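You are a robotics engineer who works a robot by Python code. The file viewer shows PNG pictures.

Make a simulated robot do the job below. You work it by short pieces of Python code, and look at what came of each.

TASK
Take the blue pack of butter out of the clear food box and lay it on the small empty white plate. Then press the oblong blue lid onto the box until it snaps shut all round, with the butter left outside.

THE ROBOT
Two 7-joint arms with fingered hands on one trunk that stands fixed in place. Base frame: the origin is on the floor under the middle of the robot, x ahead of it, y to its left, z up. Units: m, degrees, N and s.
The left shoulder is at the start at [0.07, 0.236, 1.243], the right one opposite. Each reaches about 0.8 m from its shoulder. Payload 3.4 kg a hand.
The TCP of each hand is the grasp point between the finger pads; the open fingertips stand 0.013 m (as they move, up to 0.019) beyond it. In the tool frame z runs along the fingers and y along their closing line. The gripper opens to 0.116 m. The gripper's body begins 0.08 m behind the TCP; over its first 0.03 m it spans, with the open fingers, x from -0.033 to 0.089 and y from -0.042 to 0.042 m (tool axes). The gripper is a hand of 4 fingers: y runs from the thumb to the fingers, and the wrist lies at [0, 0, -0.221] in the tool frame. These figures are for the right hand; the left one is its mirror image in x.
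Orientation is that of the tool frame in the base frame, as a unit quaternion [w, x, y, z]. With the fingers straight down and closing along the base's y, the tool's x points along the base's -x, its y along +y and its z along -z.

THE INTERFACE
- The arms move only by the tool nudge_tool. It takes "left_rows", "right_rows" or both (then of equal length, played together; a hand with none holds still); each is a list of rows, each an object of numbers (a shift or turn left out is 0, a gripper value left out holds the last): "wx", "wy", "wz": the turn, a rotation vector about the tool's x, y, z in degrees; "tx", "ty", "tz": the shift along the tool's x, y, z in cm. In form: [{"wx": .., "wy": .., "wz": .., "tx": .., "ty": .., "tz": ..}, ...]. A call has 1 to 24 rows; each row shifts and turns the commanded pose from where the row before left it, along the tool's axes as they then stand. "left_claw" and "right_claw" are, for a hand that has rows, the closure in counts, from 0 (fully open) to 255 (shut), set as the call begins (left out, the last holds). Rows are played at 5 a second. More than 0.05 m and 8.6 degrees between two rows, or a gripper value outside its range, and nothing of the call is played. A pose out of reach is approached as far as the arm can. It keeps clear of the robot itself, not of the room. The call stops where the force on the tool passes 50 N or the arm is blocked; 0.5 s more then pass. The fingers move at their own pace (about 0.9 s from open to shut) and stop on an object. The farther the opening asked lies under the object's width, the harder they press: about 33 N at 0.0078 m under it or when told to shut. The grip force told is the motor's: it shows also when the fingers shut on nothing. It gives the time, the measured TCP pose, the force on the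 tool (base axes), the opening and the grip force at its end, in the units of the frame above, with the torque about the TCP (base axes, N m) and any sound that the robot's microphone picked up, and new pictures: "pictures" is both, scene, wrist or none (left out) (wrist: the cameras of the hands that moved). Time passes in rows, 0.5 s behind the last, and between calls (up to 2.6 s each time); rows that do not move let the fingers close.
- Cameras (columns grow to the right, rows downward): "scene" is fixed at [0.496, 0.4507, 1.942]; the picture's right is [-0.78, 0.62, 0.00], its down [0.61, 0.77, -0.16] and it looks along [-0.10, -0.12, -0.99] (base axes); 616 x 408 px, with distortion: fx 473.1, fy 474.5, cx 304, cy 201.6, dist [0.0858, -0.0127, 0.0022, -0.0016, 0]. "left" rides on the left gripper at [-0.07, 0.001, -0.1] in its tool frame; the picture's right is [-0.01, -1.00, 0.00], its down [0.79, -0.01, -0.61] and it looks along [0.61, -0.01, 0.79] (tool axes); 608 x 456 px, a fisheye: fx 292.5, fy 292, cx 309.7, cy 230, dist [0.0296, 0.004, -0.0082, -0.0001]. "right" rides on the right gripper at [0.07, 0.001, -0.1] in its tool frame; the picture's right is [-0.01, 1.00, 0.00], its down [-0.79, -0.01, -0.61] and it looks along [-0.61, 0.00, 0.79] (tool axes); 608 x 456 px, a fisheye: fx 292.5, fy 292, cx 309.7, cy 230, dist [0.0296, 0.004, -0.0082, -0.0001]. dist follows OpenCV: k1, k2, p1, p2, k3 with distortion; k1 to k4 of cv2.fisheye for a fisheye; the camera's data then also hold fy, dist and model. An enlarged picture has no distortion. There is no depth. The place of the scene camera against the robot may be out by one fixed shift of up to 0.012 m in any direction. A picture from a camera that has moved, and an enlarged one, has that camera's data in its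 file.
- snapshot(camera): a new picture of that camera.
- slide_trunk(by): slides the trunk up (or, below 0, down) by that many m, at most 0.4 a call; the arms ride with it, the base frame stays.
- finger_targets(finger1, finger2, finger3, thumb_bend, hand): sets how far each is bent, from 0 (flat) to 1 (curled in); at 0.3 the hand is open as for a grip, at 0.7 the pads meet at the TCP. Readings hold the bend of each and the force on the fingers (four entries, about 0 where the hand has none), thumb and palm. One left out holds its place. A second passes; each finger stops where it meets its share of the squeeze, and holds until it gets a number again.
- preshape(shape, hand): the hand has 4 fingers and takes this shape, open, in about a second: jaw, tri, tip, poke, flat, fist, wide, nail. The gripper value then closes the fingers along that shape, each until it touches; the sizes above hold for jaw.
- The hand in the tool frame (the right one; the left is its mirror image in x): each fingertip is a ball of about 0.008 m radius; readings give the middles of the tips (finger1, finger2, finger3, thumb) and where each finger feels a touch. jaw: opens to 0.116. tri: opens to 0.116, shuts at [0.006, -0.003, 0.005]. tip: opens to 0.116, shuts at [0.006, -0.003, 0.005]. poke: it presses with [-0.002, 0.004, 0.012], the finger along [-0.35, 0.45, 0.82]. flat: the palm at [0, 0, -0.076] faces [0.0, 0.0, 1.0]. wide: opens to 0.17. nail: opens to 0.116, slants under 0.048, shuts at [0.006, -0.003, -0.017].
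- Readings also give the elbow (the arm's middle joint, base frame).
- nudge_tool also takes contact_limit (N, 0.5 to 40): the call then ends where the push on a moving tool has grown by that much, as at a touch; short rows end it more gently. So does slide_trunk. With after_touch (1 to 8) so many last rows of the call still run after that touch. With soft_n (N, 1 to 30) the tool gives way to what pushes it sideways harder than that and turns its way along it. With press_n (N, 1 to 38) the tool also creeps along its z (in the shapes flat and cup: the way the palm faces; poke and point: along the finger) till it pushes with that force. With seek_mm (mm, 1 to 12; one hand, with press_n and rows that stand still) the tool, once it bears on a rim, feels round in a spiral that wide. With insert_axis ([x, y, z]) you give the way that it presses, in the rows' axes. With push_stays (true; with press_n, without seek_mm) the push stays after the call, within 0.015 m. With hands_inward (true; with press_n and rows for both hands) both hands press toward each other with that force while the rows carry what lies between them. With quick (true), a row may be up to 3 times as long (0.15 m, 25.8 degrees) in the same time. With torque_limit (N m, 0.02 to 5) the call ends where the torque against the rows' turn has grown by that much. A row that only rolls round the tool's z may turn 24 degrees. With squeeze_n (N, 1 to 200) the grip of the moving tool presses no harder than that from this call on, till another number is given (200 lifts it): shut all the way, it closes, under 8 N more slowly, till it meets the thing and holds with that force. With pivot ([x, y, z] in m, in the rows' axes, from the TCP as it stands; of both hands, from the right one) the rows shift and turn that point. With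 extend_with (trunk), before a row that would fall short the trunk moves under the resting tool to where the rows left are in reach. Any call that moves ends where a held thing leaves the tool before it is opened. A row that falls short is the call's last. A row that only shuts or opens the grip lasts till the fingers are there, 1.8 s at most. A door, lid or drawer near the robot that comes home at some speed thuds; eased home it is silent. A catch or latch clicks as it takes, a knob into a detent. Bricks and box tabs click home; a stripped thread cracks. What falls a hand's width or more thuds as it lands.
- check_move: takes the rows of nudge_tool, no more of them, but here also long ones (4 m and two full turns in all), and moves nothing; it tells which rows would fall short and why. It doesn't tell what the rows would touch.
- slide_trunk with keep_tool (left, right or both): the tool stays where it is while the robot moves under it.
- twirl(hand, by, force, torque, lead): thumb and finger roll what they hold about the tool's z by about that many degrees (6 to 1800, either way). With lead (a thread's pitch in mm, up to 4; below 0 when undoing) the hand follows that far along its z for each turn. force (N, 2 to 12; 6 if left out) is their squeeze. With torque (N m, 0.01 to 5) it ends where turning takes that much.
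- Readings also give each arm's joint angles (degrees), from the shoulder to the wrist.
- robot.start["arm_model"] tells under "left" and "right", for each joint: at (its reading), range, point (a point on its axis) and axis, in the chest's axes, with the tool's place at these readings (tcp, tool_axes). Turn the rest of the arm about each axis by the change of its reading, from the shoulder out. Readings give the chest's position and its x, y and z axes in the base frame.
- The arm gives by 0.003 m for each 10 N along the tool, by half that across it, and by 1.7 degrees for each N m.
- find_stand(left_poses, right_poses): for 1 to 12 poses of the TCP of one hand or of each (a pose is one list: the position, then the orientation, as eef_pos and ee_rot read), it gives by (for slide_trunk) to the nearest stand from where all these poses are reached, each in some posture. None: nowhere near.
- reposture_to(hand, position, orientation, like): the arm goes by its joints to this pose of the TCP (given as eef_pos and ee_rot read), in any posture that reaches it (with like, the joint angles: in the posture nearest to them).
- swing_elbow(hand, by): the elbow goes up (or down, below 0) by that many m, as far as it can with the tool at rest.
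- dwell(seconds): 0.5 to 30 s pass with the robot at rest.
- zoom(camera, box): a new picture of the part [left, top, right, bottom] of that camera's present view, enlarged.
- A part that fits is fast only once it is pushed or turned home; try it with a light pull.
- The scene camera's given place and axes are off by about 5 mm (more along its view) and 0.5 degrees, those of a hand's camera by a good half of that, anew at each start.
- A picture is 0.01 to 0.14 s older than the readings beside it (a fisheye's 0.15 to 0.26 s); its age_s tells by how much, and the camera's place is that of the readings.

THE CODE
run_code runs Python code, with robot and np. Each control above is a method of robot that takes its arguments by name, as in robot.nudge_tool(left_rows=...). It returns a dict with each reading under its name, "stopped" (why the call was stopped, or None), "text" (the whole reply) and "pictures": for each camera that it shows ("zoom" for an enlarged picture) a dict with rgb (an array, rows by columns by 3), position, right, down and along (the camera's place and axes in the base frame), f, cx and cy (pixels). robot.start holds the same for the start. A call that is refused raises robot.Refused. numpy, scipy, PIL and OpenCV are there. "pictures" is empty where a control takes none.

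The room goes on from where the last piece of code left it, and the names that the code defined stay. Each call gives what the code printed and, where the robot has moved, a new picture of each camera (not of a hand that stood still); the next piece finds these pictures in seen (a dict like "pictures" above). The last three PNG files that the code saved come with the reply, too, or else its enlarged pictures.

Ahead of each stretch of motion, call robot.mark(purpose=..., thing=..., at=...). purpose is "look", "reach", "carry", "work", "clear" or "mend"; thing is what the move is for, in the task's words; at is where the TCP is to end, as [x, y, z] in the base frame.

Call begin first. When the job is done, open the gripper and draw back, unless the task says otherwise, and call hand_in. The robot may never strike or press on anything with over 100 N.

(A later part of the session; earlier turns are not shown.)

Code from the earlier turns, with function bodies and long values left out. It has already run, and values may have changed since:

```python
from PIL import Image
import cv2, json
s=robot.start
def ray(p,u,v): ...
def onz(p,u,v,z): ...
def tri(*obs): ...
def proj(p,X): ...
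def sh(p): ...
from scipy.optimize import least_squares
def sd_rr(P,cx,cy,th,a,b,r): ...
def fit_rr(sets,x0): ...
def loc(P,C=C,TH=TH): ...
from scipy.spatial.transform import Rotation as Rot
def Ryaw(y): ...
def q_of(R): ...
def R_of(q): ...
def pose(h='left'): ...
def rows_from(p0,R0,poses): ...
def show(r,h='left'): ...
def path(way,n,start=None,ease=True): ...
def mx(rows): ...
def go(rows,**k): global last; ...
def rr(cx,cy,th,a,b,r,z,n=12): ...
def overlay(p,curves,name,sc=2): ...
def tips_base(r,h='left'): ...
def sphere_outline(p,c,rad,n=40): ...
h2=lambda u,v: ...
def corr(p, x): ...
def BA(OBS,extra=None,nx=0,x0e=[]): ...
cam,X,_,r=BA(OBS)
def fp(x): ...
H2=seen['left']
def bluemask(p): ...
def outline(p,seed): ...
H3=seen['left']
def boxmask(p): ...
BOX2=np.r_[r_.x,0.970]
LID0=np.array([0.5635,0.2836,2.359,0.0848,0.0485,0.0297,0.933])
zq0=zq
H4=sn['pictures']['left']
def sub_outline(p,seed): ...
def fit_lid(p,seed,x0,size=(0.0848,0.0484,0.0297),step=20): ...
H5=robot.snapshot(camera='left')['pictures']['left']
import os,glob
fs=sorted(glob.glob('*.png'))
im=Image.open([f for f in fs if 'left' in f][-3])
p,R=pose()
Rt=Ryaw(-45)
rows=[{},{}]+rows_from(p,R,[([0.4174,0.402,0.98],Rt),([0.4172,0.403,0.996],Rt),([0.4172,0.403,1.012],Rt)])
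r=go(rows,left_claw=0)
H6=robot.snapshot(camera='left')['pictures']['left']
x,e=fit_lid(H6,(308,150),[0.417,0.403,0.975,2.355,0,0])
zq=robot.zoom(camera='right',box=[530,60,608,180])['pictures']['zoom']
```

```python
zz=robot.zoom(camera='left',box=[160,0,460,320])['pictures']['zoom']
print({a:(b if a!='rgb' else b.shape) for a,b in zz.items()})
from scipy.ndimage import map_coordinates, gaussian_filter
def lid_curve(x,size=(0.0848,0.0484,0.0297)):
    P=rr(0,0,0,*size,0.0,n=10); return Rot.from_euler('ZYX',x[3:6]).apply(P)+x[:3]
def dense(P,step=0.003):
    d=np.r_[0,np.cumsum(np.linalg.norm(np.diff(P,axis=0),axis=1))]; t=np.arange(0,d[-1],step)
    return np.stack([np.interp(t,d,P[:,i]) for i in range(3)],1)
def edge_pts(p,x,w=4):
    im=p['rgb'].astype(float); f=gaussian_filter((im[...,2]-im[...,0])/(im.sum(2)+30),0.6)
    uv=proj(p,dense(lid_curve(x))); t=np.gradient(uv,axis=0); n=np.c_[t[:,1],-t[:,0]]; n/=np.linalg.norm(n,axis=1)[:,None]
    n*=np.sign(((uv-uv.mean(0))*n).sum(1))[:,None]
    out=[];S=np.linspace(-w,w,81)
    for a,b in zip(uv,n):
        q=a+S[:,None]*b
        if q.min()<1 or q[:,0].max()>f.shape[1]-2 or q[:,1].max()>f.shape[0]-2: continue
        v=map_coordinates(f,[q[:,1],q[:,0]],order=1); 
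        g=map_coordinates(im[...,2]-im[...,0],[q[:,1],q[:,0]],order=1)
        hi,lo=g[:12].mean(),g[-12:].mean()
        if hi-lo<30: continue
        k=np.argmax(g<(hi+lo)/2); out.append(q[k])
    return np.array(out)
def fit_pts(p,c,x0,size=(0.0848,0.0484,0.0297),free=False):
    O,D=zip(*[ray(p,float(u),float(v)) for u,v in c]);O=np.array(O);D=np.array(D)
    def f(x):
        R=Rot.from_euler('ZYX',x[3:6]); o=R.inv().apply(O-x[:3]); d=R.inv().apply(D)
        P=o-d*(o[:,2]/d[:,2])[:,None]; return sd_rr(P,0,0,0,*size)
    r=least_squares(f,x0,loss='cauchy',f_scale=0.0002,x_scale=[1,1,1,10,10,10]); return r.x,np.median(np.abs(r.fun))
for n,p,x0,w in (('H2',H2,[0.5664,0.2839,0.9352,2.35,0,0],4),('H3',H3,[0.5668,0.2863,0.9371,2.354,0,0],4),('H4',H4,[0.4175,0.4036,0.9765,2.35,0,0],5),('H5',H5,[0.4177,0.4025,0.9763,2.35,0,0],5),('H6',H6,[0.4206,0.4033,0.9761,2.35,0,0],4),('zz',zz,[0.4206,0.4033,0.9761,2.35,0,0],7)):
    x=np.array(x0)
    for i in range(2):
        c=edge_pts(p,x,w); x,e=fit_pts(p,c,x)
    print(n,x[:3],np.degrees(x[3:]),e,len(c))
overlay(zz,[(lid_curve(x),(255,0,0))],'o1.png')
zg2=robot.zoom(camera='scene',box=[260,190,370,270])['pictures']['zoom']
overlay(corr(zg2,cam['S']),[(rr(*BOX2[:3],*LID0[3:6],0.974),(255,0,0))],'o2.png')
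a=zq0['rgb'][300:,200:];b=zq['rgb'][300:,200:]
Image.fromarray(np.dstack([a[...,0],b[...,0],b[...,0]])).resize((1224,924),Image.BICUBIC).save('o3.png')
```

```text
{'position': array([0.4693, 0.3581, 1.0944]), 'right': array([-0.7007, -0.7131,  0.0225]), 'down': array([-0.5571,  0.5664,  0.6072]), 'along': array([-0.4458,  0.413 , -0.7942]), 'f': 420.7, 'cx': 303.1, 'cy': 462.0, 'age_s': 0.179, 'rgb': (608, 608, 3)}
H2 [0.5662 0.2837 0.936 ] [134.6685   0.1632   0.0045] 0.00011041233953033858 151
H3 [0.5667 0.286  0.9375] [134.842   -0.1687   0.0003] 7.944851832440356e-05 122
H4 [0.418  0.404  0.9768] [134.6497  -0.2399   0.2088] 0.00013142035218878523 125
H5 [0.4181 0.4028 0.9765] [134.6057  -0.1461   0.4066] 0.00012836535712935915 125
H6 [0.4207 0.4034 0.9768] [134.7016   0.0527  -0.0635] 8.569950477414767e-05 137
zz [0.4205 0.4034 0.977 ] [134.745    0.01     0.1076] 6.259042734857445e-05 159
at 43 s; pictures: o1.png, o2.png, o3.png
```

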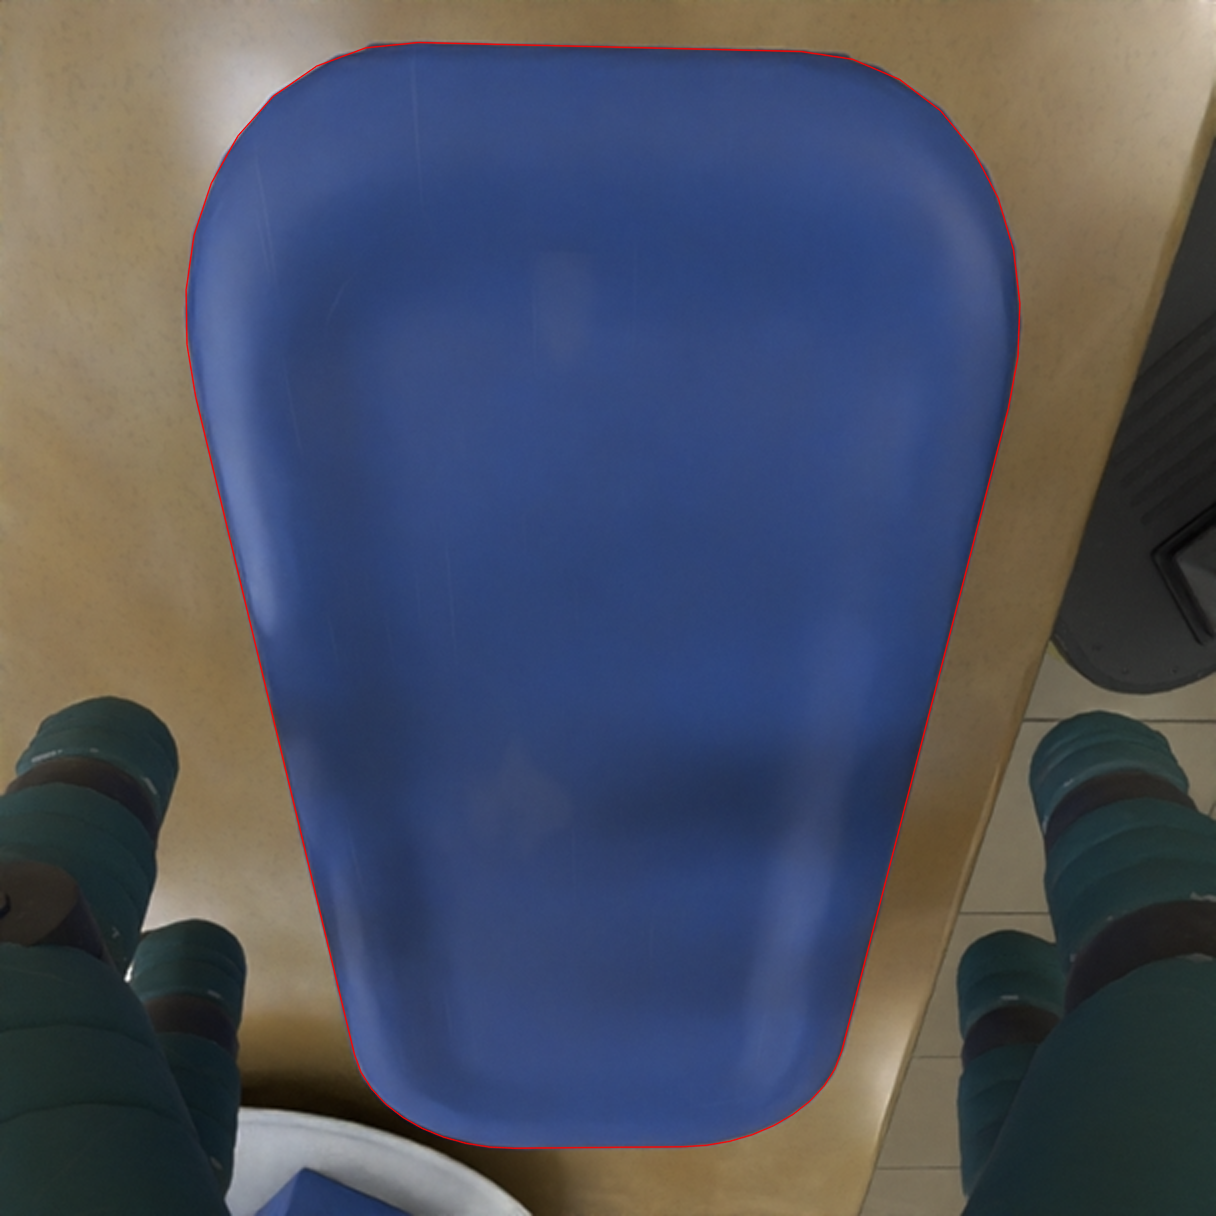

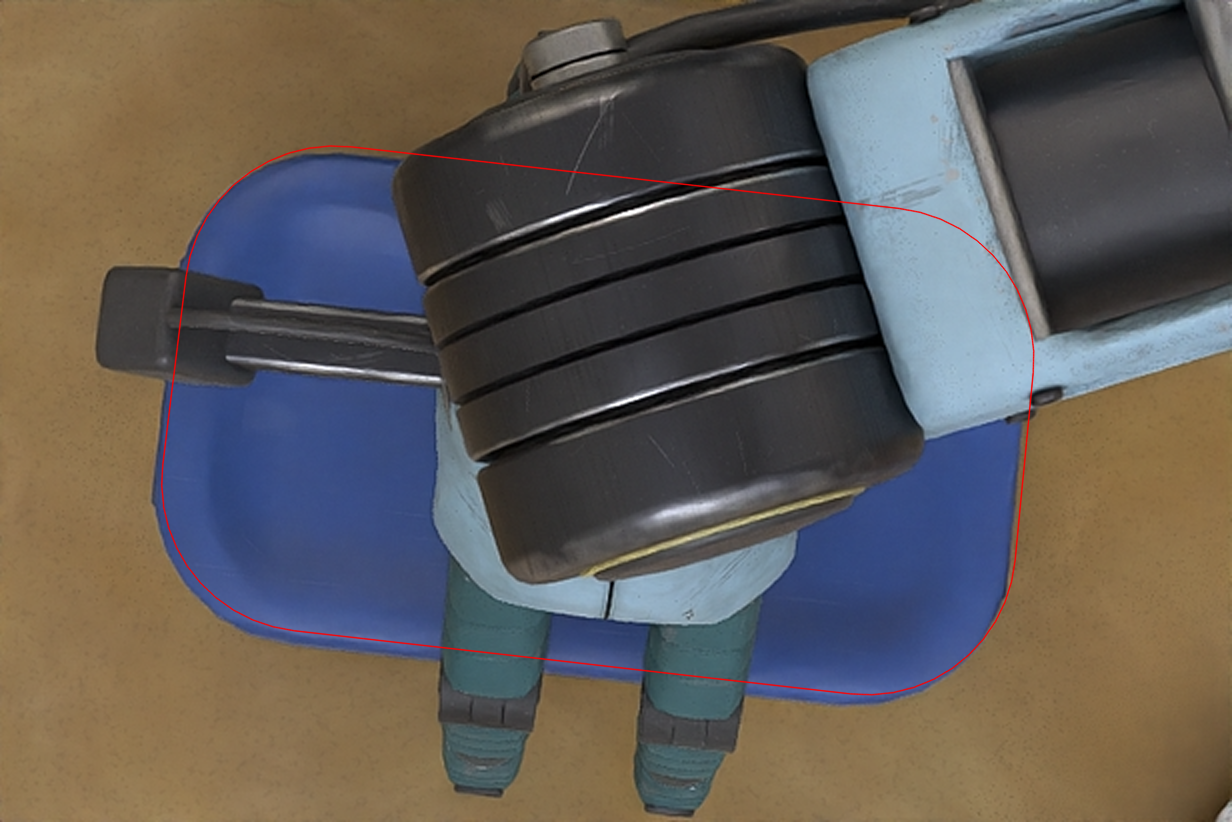

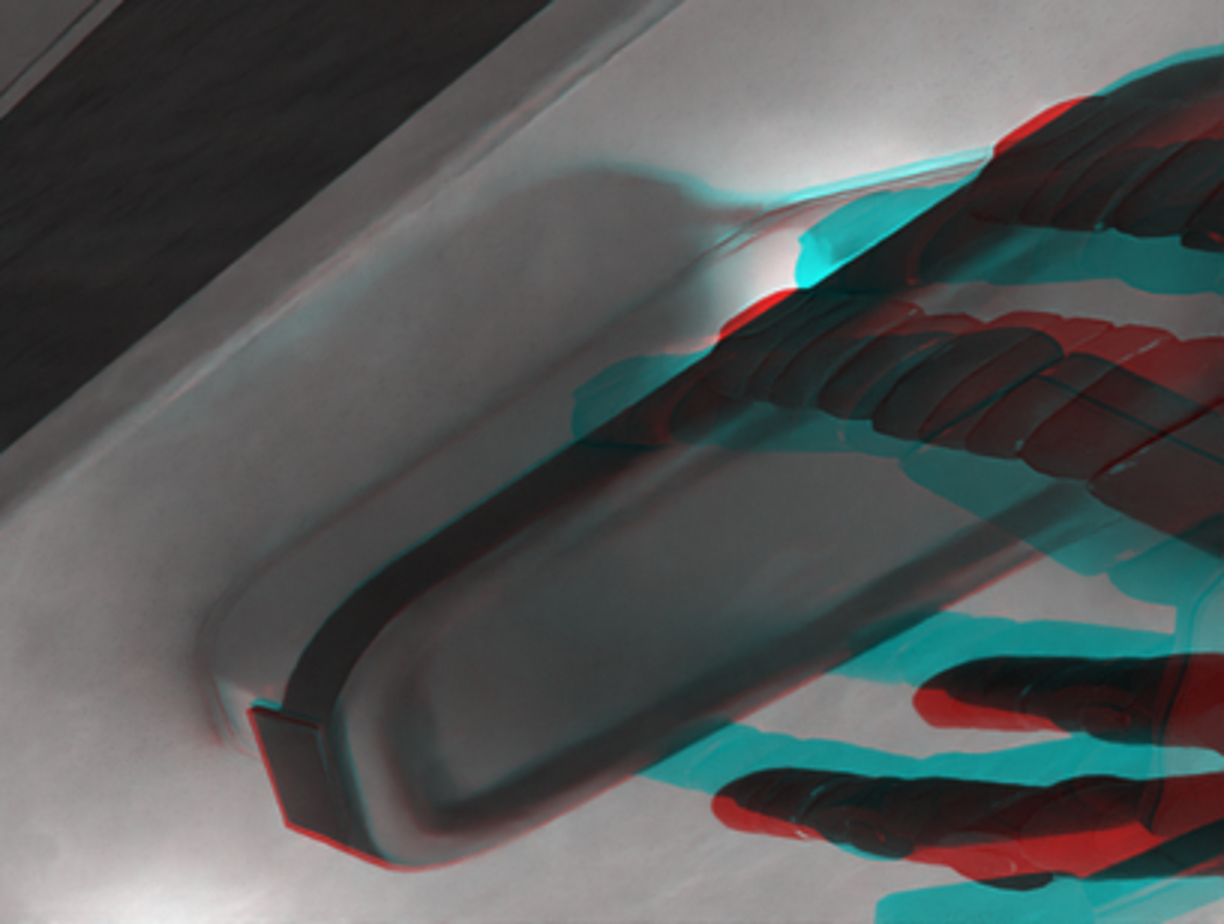

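```python
LC=np.array([0.4197,0.4032]); U=np.array([np.cos(np.radians(135)),np.sin(np.radians(135))])
A=LC-0.048*U; Bp=LC+0.048*U
robot.mark(purpose='reach',thing='oblong blue lid',at=[float(A[0]),float(A[1]),0.99])
rows=path([([0.425,0.397,1.008],-45),([0.447,0.376,1.006],-45),([A[0],A[1],0.995],-45)],7); print(mx(rows))
r=go(rows,left_claw=225)
print(r['left_fingertips'])
robot.mark(purpose='work',thing='oblong blue lid',at=[float(A[0]),float(A[1]),0.986])
r=go([{}]*10,press_n=34)
print(r['left_fingertips'],r.get('left_touch'),r.get('heard'))
zq=robot.zoom(camera='right',box=[530,60,608,180])['pictures']['zoom']
Image.fromarray(zq['rgb'][300:,200:]).resize((1224,924),Image.BICUBIC).save('o2.png')
```

```text
(np.float64(1.2744305961041387), np.float64(0.6632000702506935))
t 45.4 stopped None | pos [0.4525, 0.3707, 0.9955] rot [  0.     0.35 -45.28] F [0.1, 0.4, -0.8] T [-0.01, 0.04, 0.01] gap 0.0139 grip 0.0 ff [0.0, 0.0, 0.0, 0.0, 0.0, 0.0]
   > left joints allow a turn about the tool's z of: [60.0, -300.0]
[[-0.0185, 0.0138, 0.0045], [0.0194, 0.014, 0.0037], [0.0197, -0.0143, 0.003], [-0.0195, -0.0131, 0.0038]]
t 48.1 stopped None | pos [0.4519, 0.3695, 0.9853] rot [  0.47  -0.12 -45.28] F [-1.0, 4.2, 36.2] T [0.03, 0.07, 0.0] gap 0.0125 grip 0.0 ff [4.9, 10.2, 7.4, 0.1, 12.5, 0.0]
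   > left joints allow a turn about the tool's z of: [60.0, -300.0]
[[-0.0186, 0.0139, 0.0055], [0.0191, 0.014, 0.0048], [0.0197, -0.0143, 0.003], [-0.0191, -0.0149, 0.0049]] [[-0.0165, 0.0156, 0.0144], [0.02, 0.0155, 0.0129], [0.0199, -0.015, 0.0138], [-0.0179, -0.0152, 0.0136]] None
at 48 s; pictures: scene, left, o2.png
```

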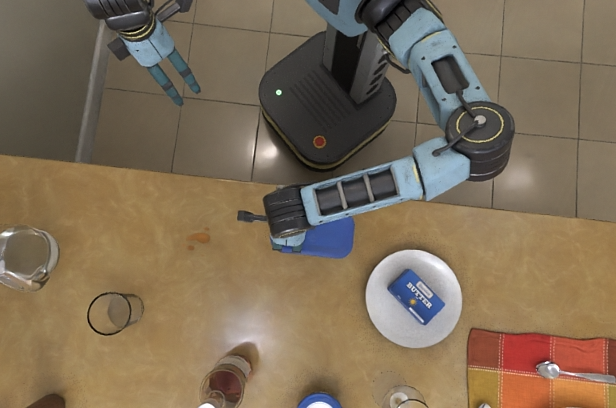

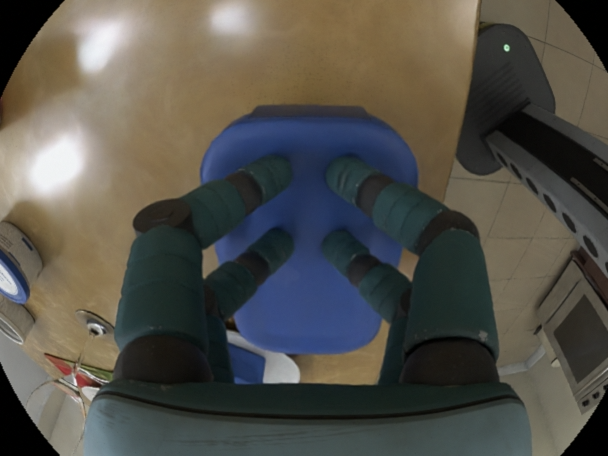

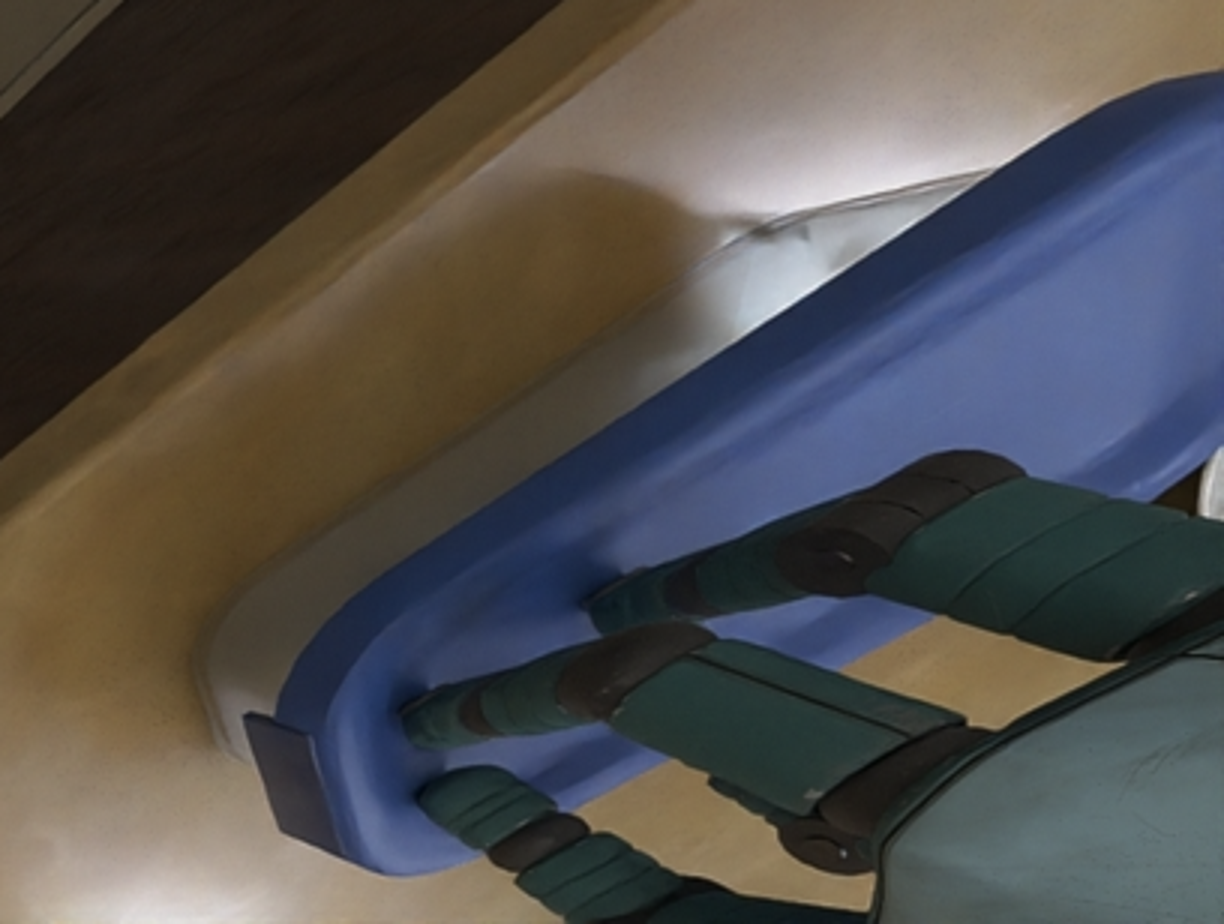

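```python
robot.mark(purpose='reach',thing='oblong blue lid',at=[float(Bp[0]),float(Bp[1]),0.99])
rows=[dict(tz=-1.2),dict(tz=-1.3),dict(tx=1.1,tz=-0.8),dict(tx=2.4,tz=-0.3),dict(tx=2.6),dict(tx=2.3,tz=0.4),dict(tx=1.0,tz=0.6)]
r=go(rows)
print(loc(r['left_eef_pos'],LC,np.radians(135)))
robot.mark(purpose='work',thing='oblong blue lid',at=[float(Bp[0]),float(Bp[1]),0.986])
r=go([{}]*10,press_n=34)
print(r['left_fingertips'],r.get('left_touch'),r.get('heard'))
zq=robot.zoom(camera='right',box=[530,60,608,180])['pictures']['zoom']
Image.fromarray(zq['rgb'][300:,200:]).resize((1224,924),Image.BICUBIC).save('o2.png')
```

```text
t 50.3 stopped None | pos [0.3872, 0.4375, 0.9994] rot [ -0.12   0.12 -45.39] F [0.6, 0.3, 1.2] T [-0.01, 0.02, 0.0] gap 0.0148 grip 0.0 ff [0.1, 0.0, 0.0, 0.0, 0.1, 0.0]
   > left joints allow a turn about the tool's z of: [50.0, -290.0]
[[47.2347 -1.2728]]
t 53.0 stopped None | pos [0.3846, 0.4341, 0.9833] rot [  0.12  -0.35 -45.39] F [-1.6, -2.2, 33.7] T [-0.22, -0.03, -0.03] gap 0.0136 grip 0.2 ff [5.3, 10.1, 9.9, 0.0, 16.6, 0.0]
   > left joints allow a turn about the tool's z of: [50.0, -280.0]
[[-0.0195, 0.0066, 0.0014], [0.0186, 0.0058, 0.0012], [0.0189, -0.0054, 0.0007], [-0.0184, -0.0086, 0.0011]] [[-0.0178, 0.0061, 0.0086], [0.0192, 0.0035, 0.0072], [0.0193, -0.0039, 0.0071], [-0.0192, -0.0073, 0.0102]] None
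at 53 s; pictures: scene, left, o2.png
```

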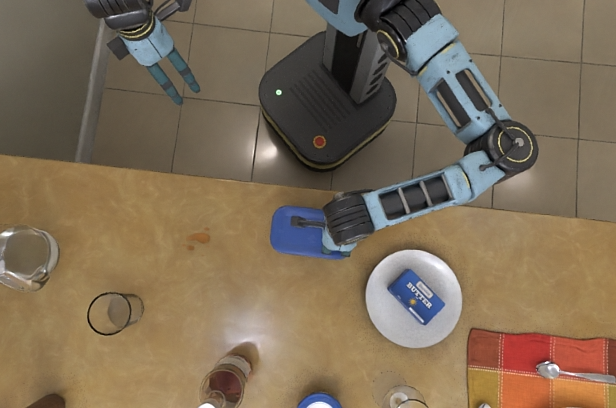

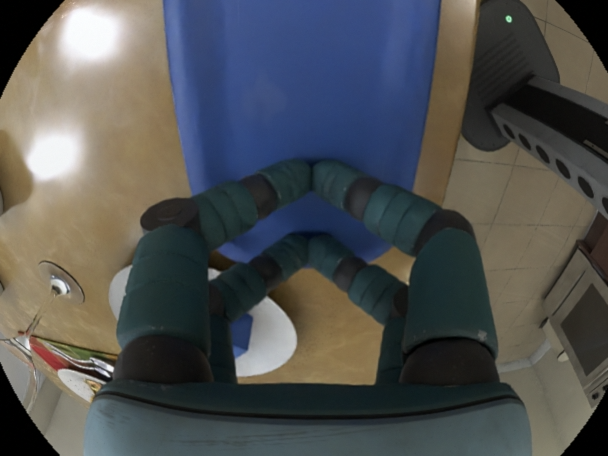

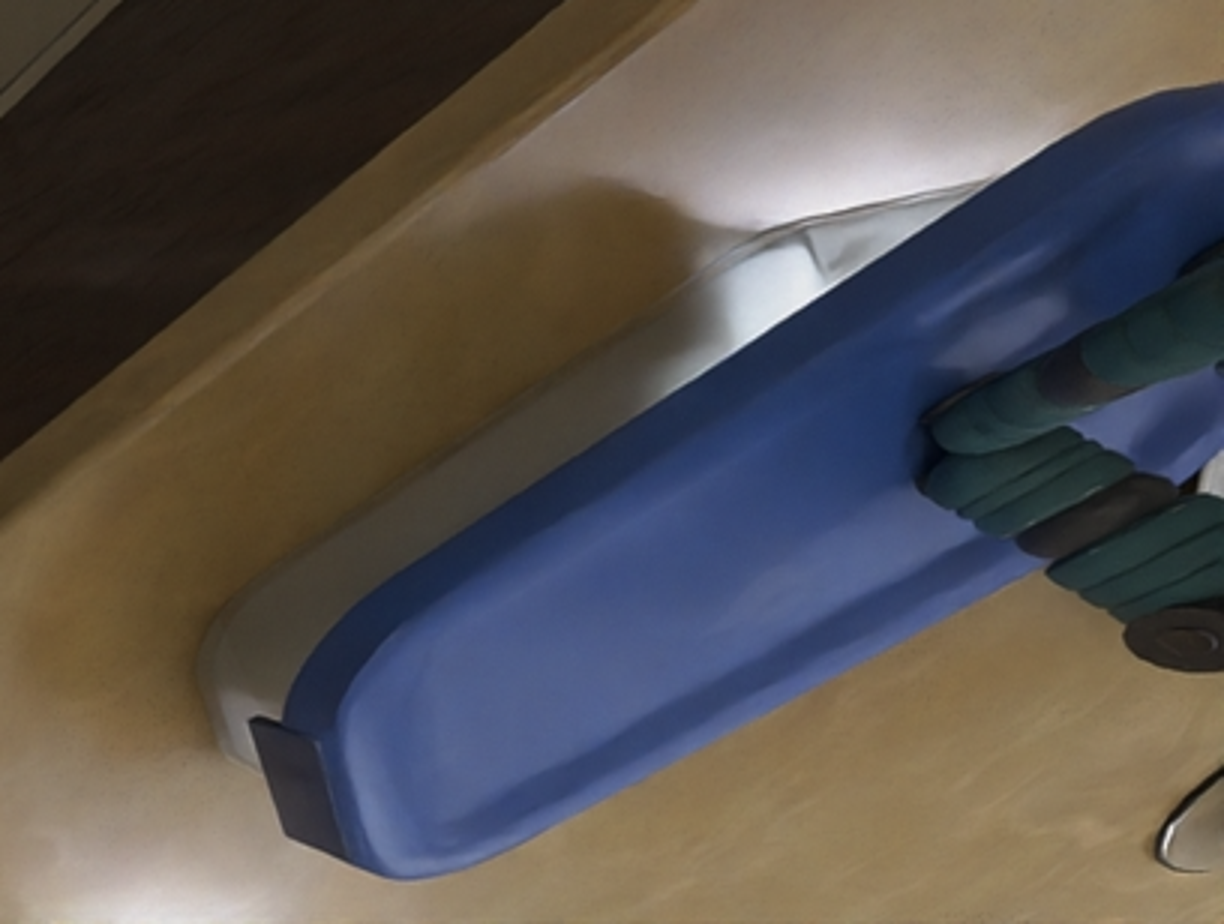

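```python
robot.mark(purpose='clear',thing='oblong blue lid',at=[0.35,0.36,1.11])
r=go([dict(tz=-1.2),dict(tz=-1.5),dict(tz=-1.8)])
rows=path([([0.378,0.415,1.06],-45),([0.35,0.36,1.11],-45)],7); print(mx(rows))
r=go(rows,left_claw=0)
H7=robot.snapshot(camera='left')['pictures']['left']
x=np.array([0.42,0.404,0.977,2.35,0,0])
for w in (8,5,4):
    c=edge_pts(H7,x,w); x,e=fit_pts(H7,c,x)
print(x[:3],np.degrees(x[3:]),e,len(c))
uv=proj(H7,lid_curve(x)); lo=uv.min(0)-25; hi=uv.max(0)+25
zA=robot.zoom(camera='left',box=[int(max(lo[0],0)),int(max(lo[1],0)),int(hi[0]),int(hi[1])])['pictures']['zoom']
zB=robot.zoom(camera='scene',box=[255,180,475,360])['pictures']['zoom']
zC=robot.zoom(camera='right',box=[530,60,608,180])['pictures']['zoom']
```

```text
t 54.3 stopped None | pos [0.3873, 0.4387, 1.0142] rot [ -0.47   0.35 -45.43] F [0.1, -0.1, 0.4] T [-0.02, -0.01, 0.0] gap 0.014 grip 0.0 ff [0.1, 0.0, 0.0, 0.0, 0.0, 0.0]
   > left joints allow a turn about the tool's z of: [50.0, -290.0]
(np.float64(2.4285171014804074), np.float64(0.3195187134805547))
t 56.2 stopped None | pos [0.3501, 0.3589, 1.109] rot [  0.35   0.24 -44.92] F [-0.1, -0.6, -0.2] T [-0.03, -0.01, 0.01] gap 0.1149 grip 0.1 ff [0.0, 0.0, 0.0, 0.0, 0.1, 0.1]
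   > left joints allow a turn about the tool's z of: [70.0, -290.0]
[0.4183 0.4017 0.976 ] [133.8878   1.1449  -3.1164] 0.00016050688863485096 139
at 56 s; pictures: scene, right, left, 095_zoom.png, 096_zoom.png, 097_zoom.png
```

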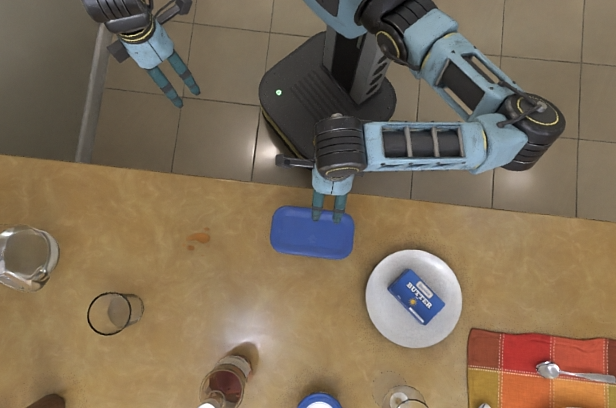

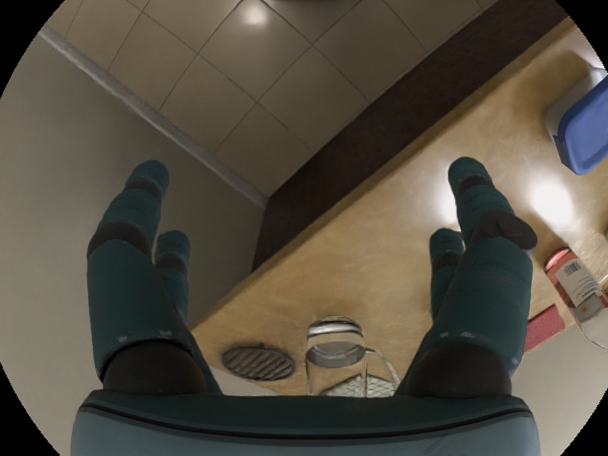

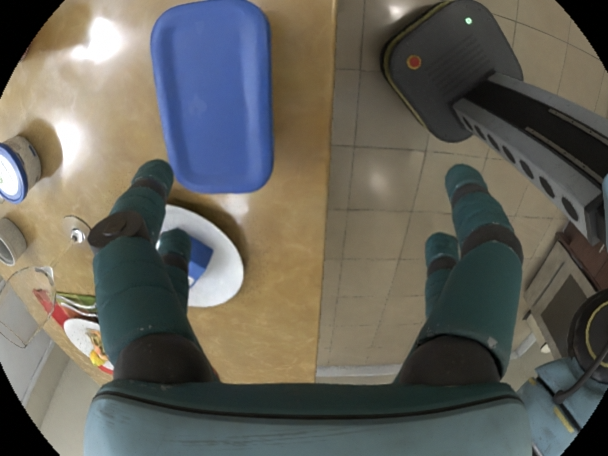

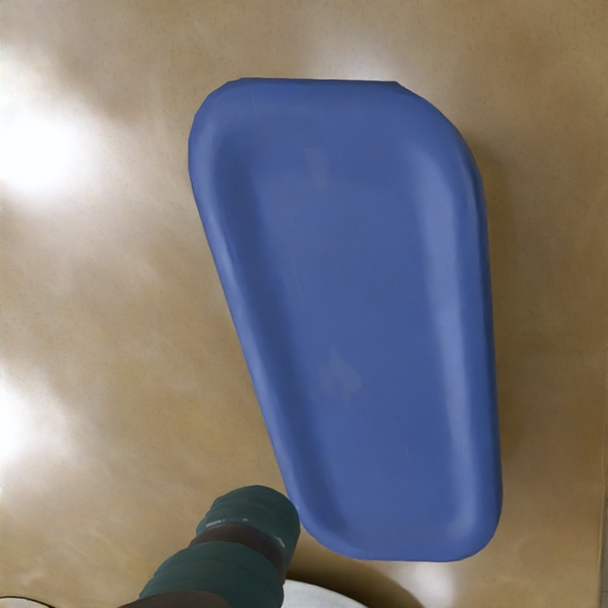

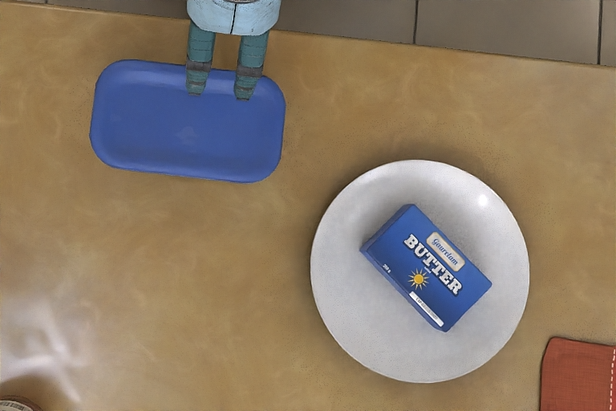

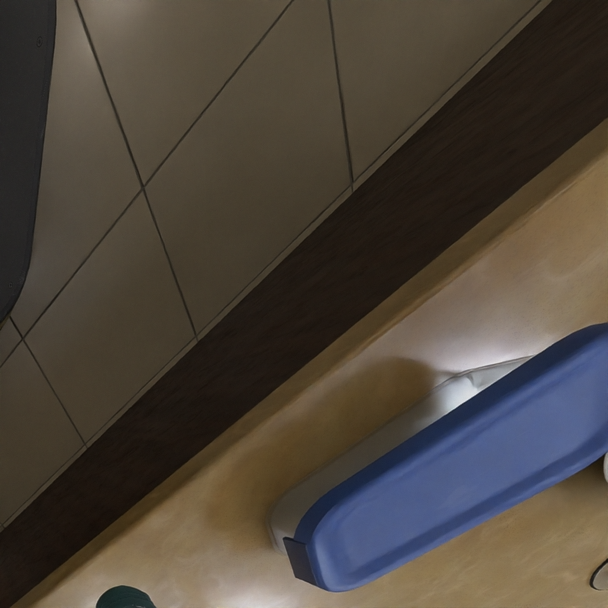

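```python
def fit_prism(p,c,x0,h=0.012,size=(0.0848,0.0484,0.0297)):
    O,D=zip(*[ray(p,float(u),float(v)) for u,v in c]);O=np.array(O);D=np.array(D)
    def f(x):
        R=Rot.from_euler('ZYX',x[3:6]); o=R.inv().apply(O-x[:3]); d=R.inv().apply(D)
        return np.min([sd_rr(o-d*((o[:,2]+k)/d[:,2])[:,None],0,0,0,*size) for k in np.linspace(0,h,7)],0)
    r=least_squares(f,x0,loss='cauchy',f_scale=0.0002,x_scale=[1,1,1,10,10,10]); return r.x,np.median(np.abs(r.fun))
c=edge_pts(zA,x,9)
for h in (0.010,0.012,0.014):
    y,e=fit_prism(zA,c,[0.42,0.404,0.977,2.35,0,0],h); print(h,y[:3],np.degrees(y[3:]),e,len(c))
a=cv2.resize(s['pictures']['scene']['rgb'],None,fx=2,fy=2); b=cv2.resize(seen['scene']['rgb'],None,fx=2,fy=2)
Image.fromarray(np.dstack([a[...,1],b[...,1],b[...,1]])).save('o1.png')
```

```text
0.01 [0.4186 0.4017 0.9764] [134.09     0.6517  -1.6016] 0.00010374948122376243 159
0.012 [0.4188 0.4019 0.9763] [134.1584   0.4818  -1.2456] 9.071791412548769e-05 159
0.014 [0.419  0.402  0.9761] [134.2441   0.2909  -0.9038] 7.746991545821633e-05 159
at 56 s; pictures: o1.png
```

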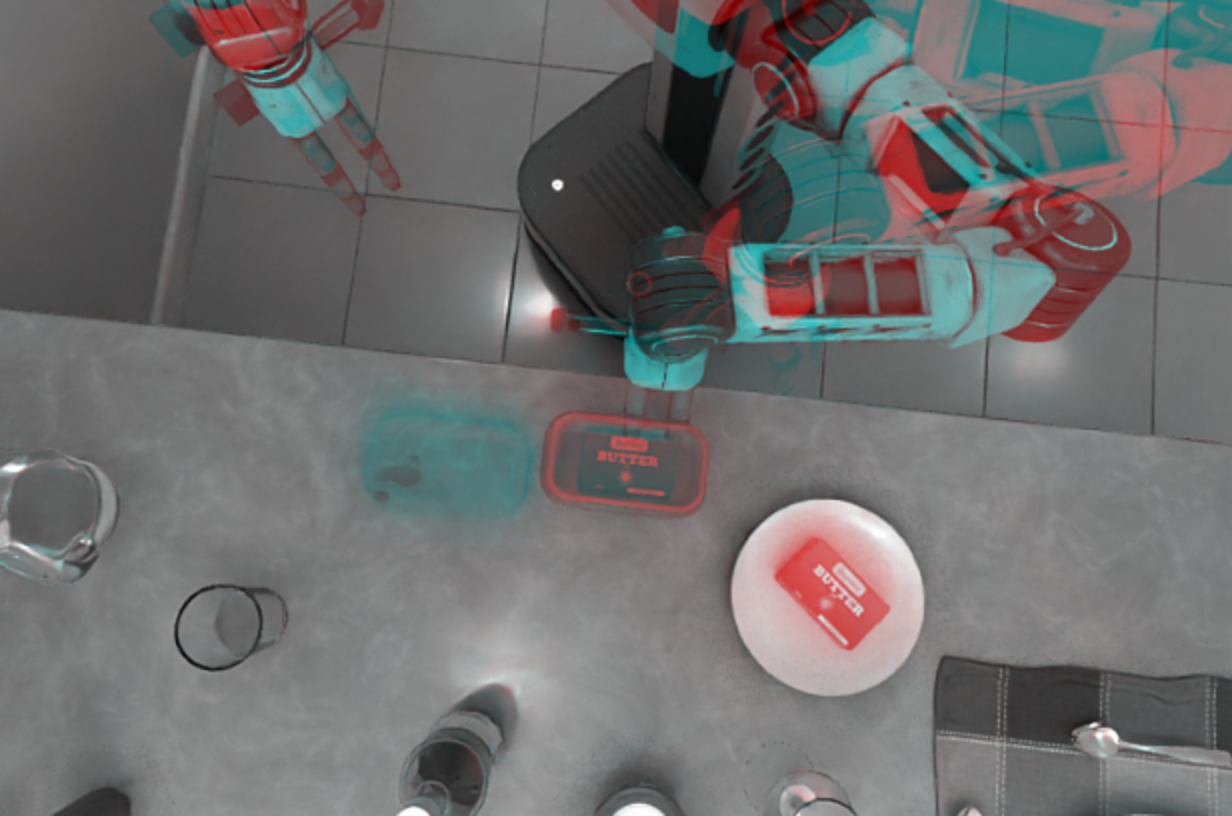

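Request:
hand_in()

```text
Handed in.
```

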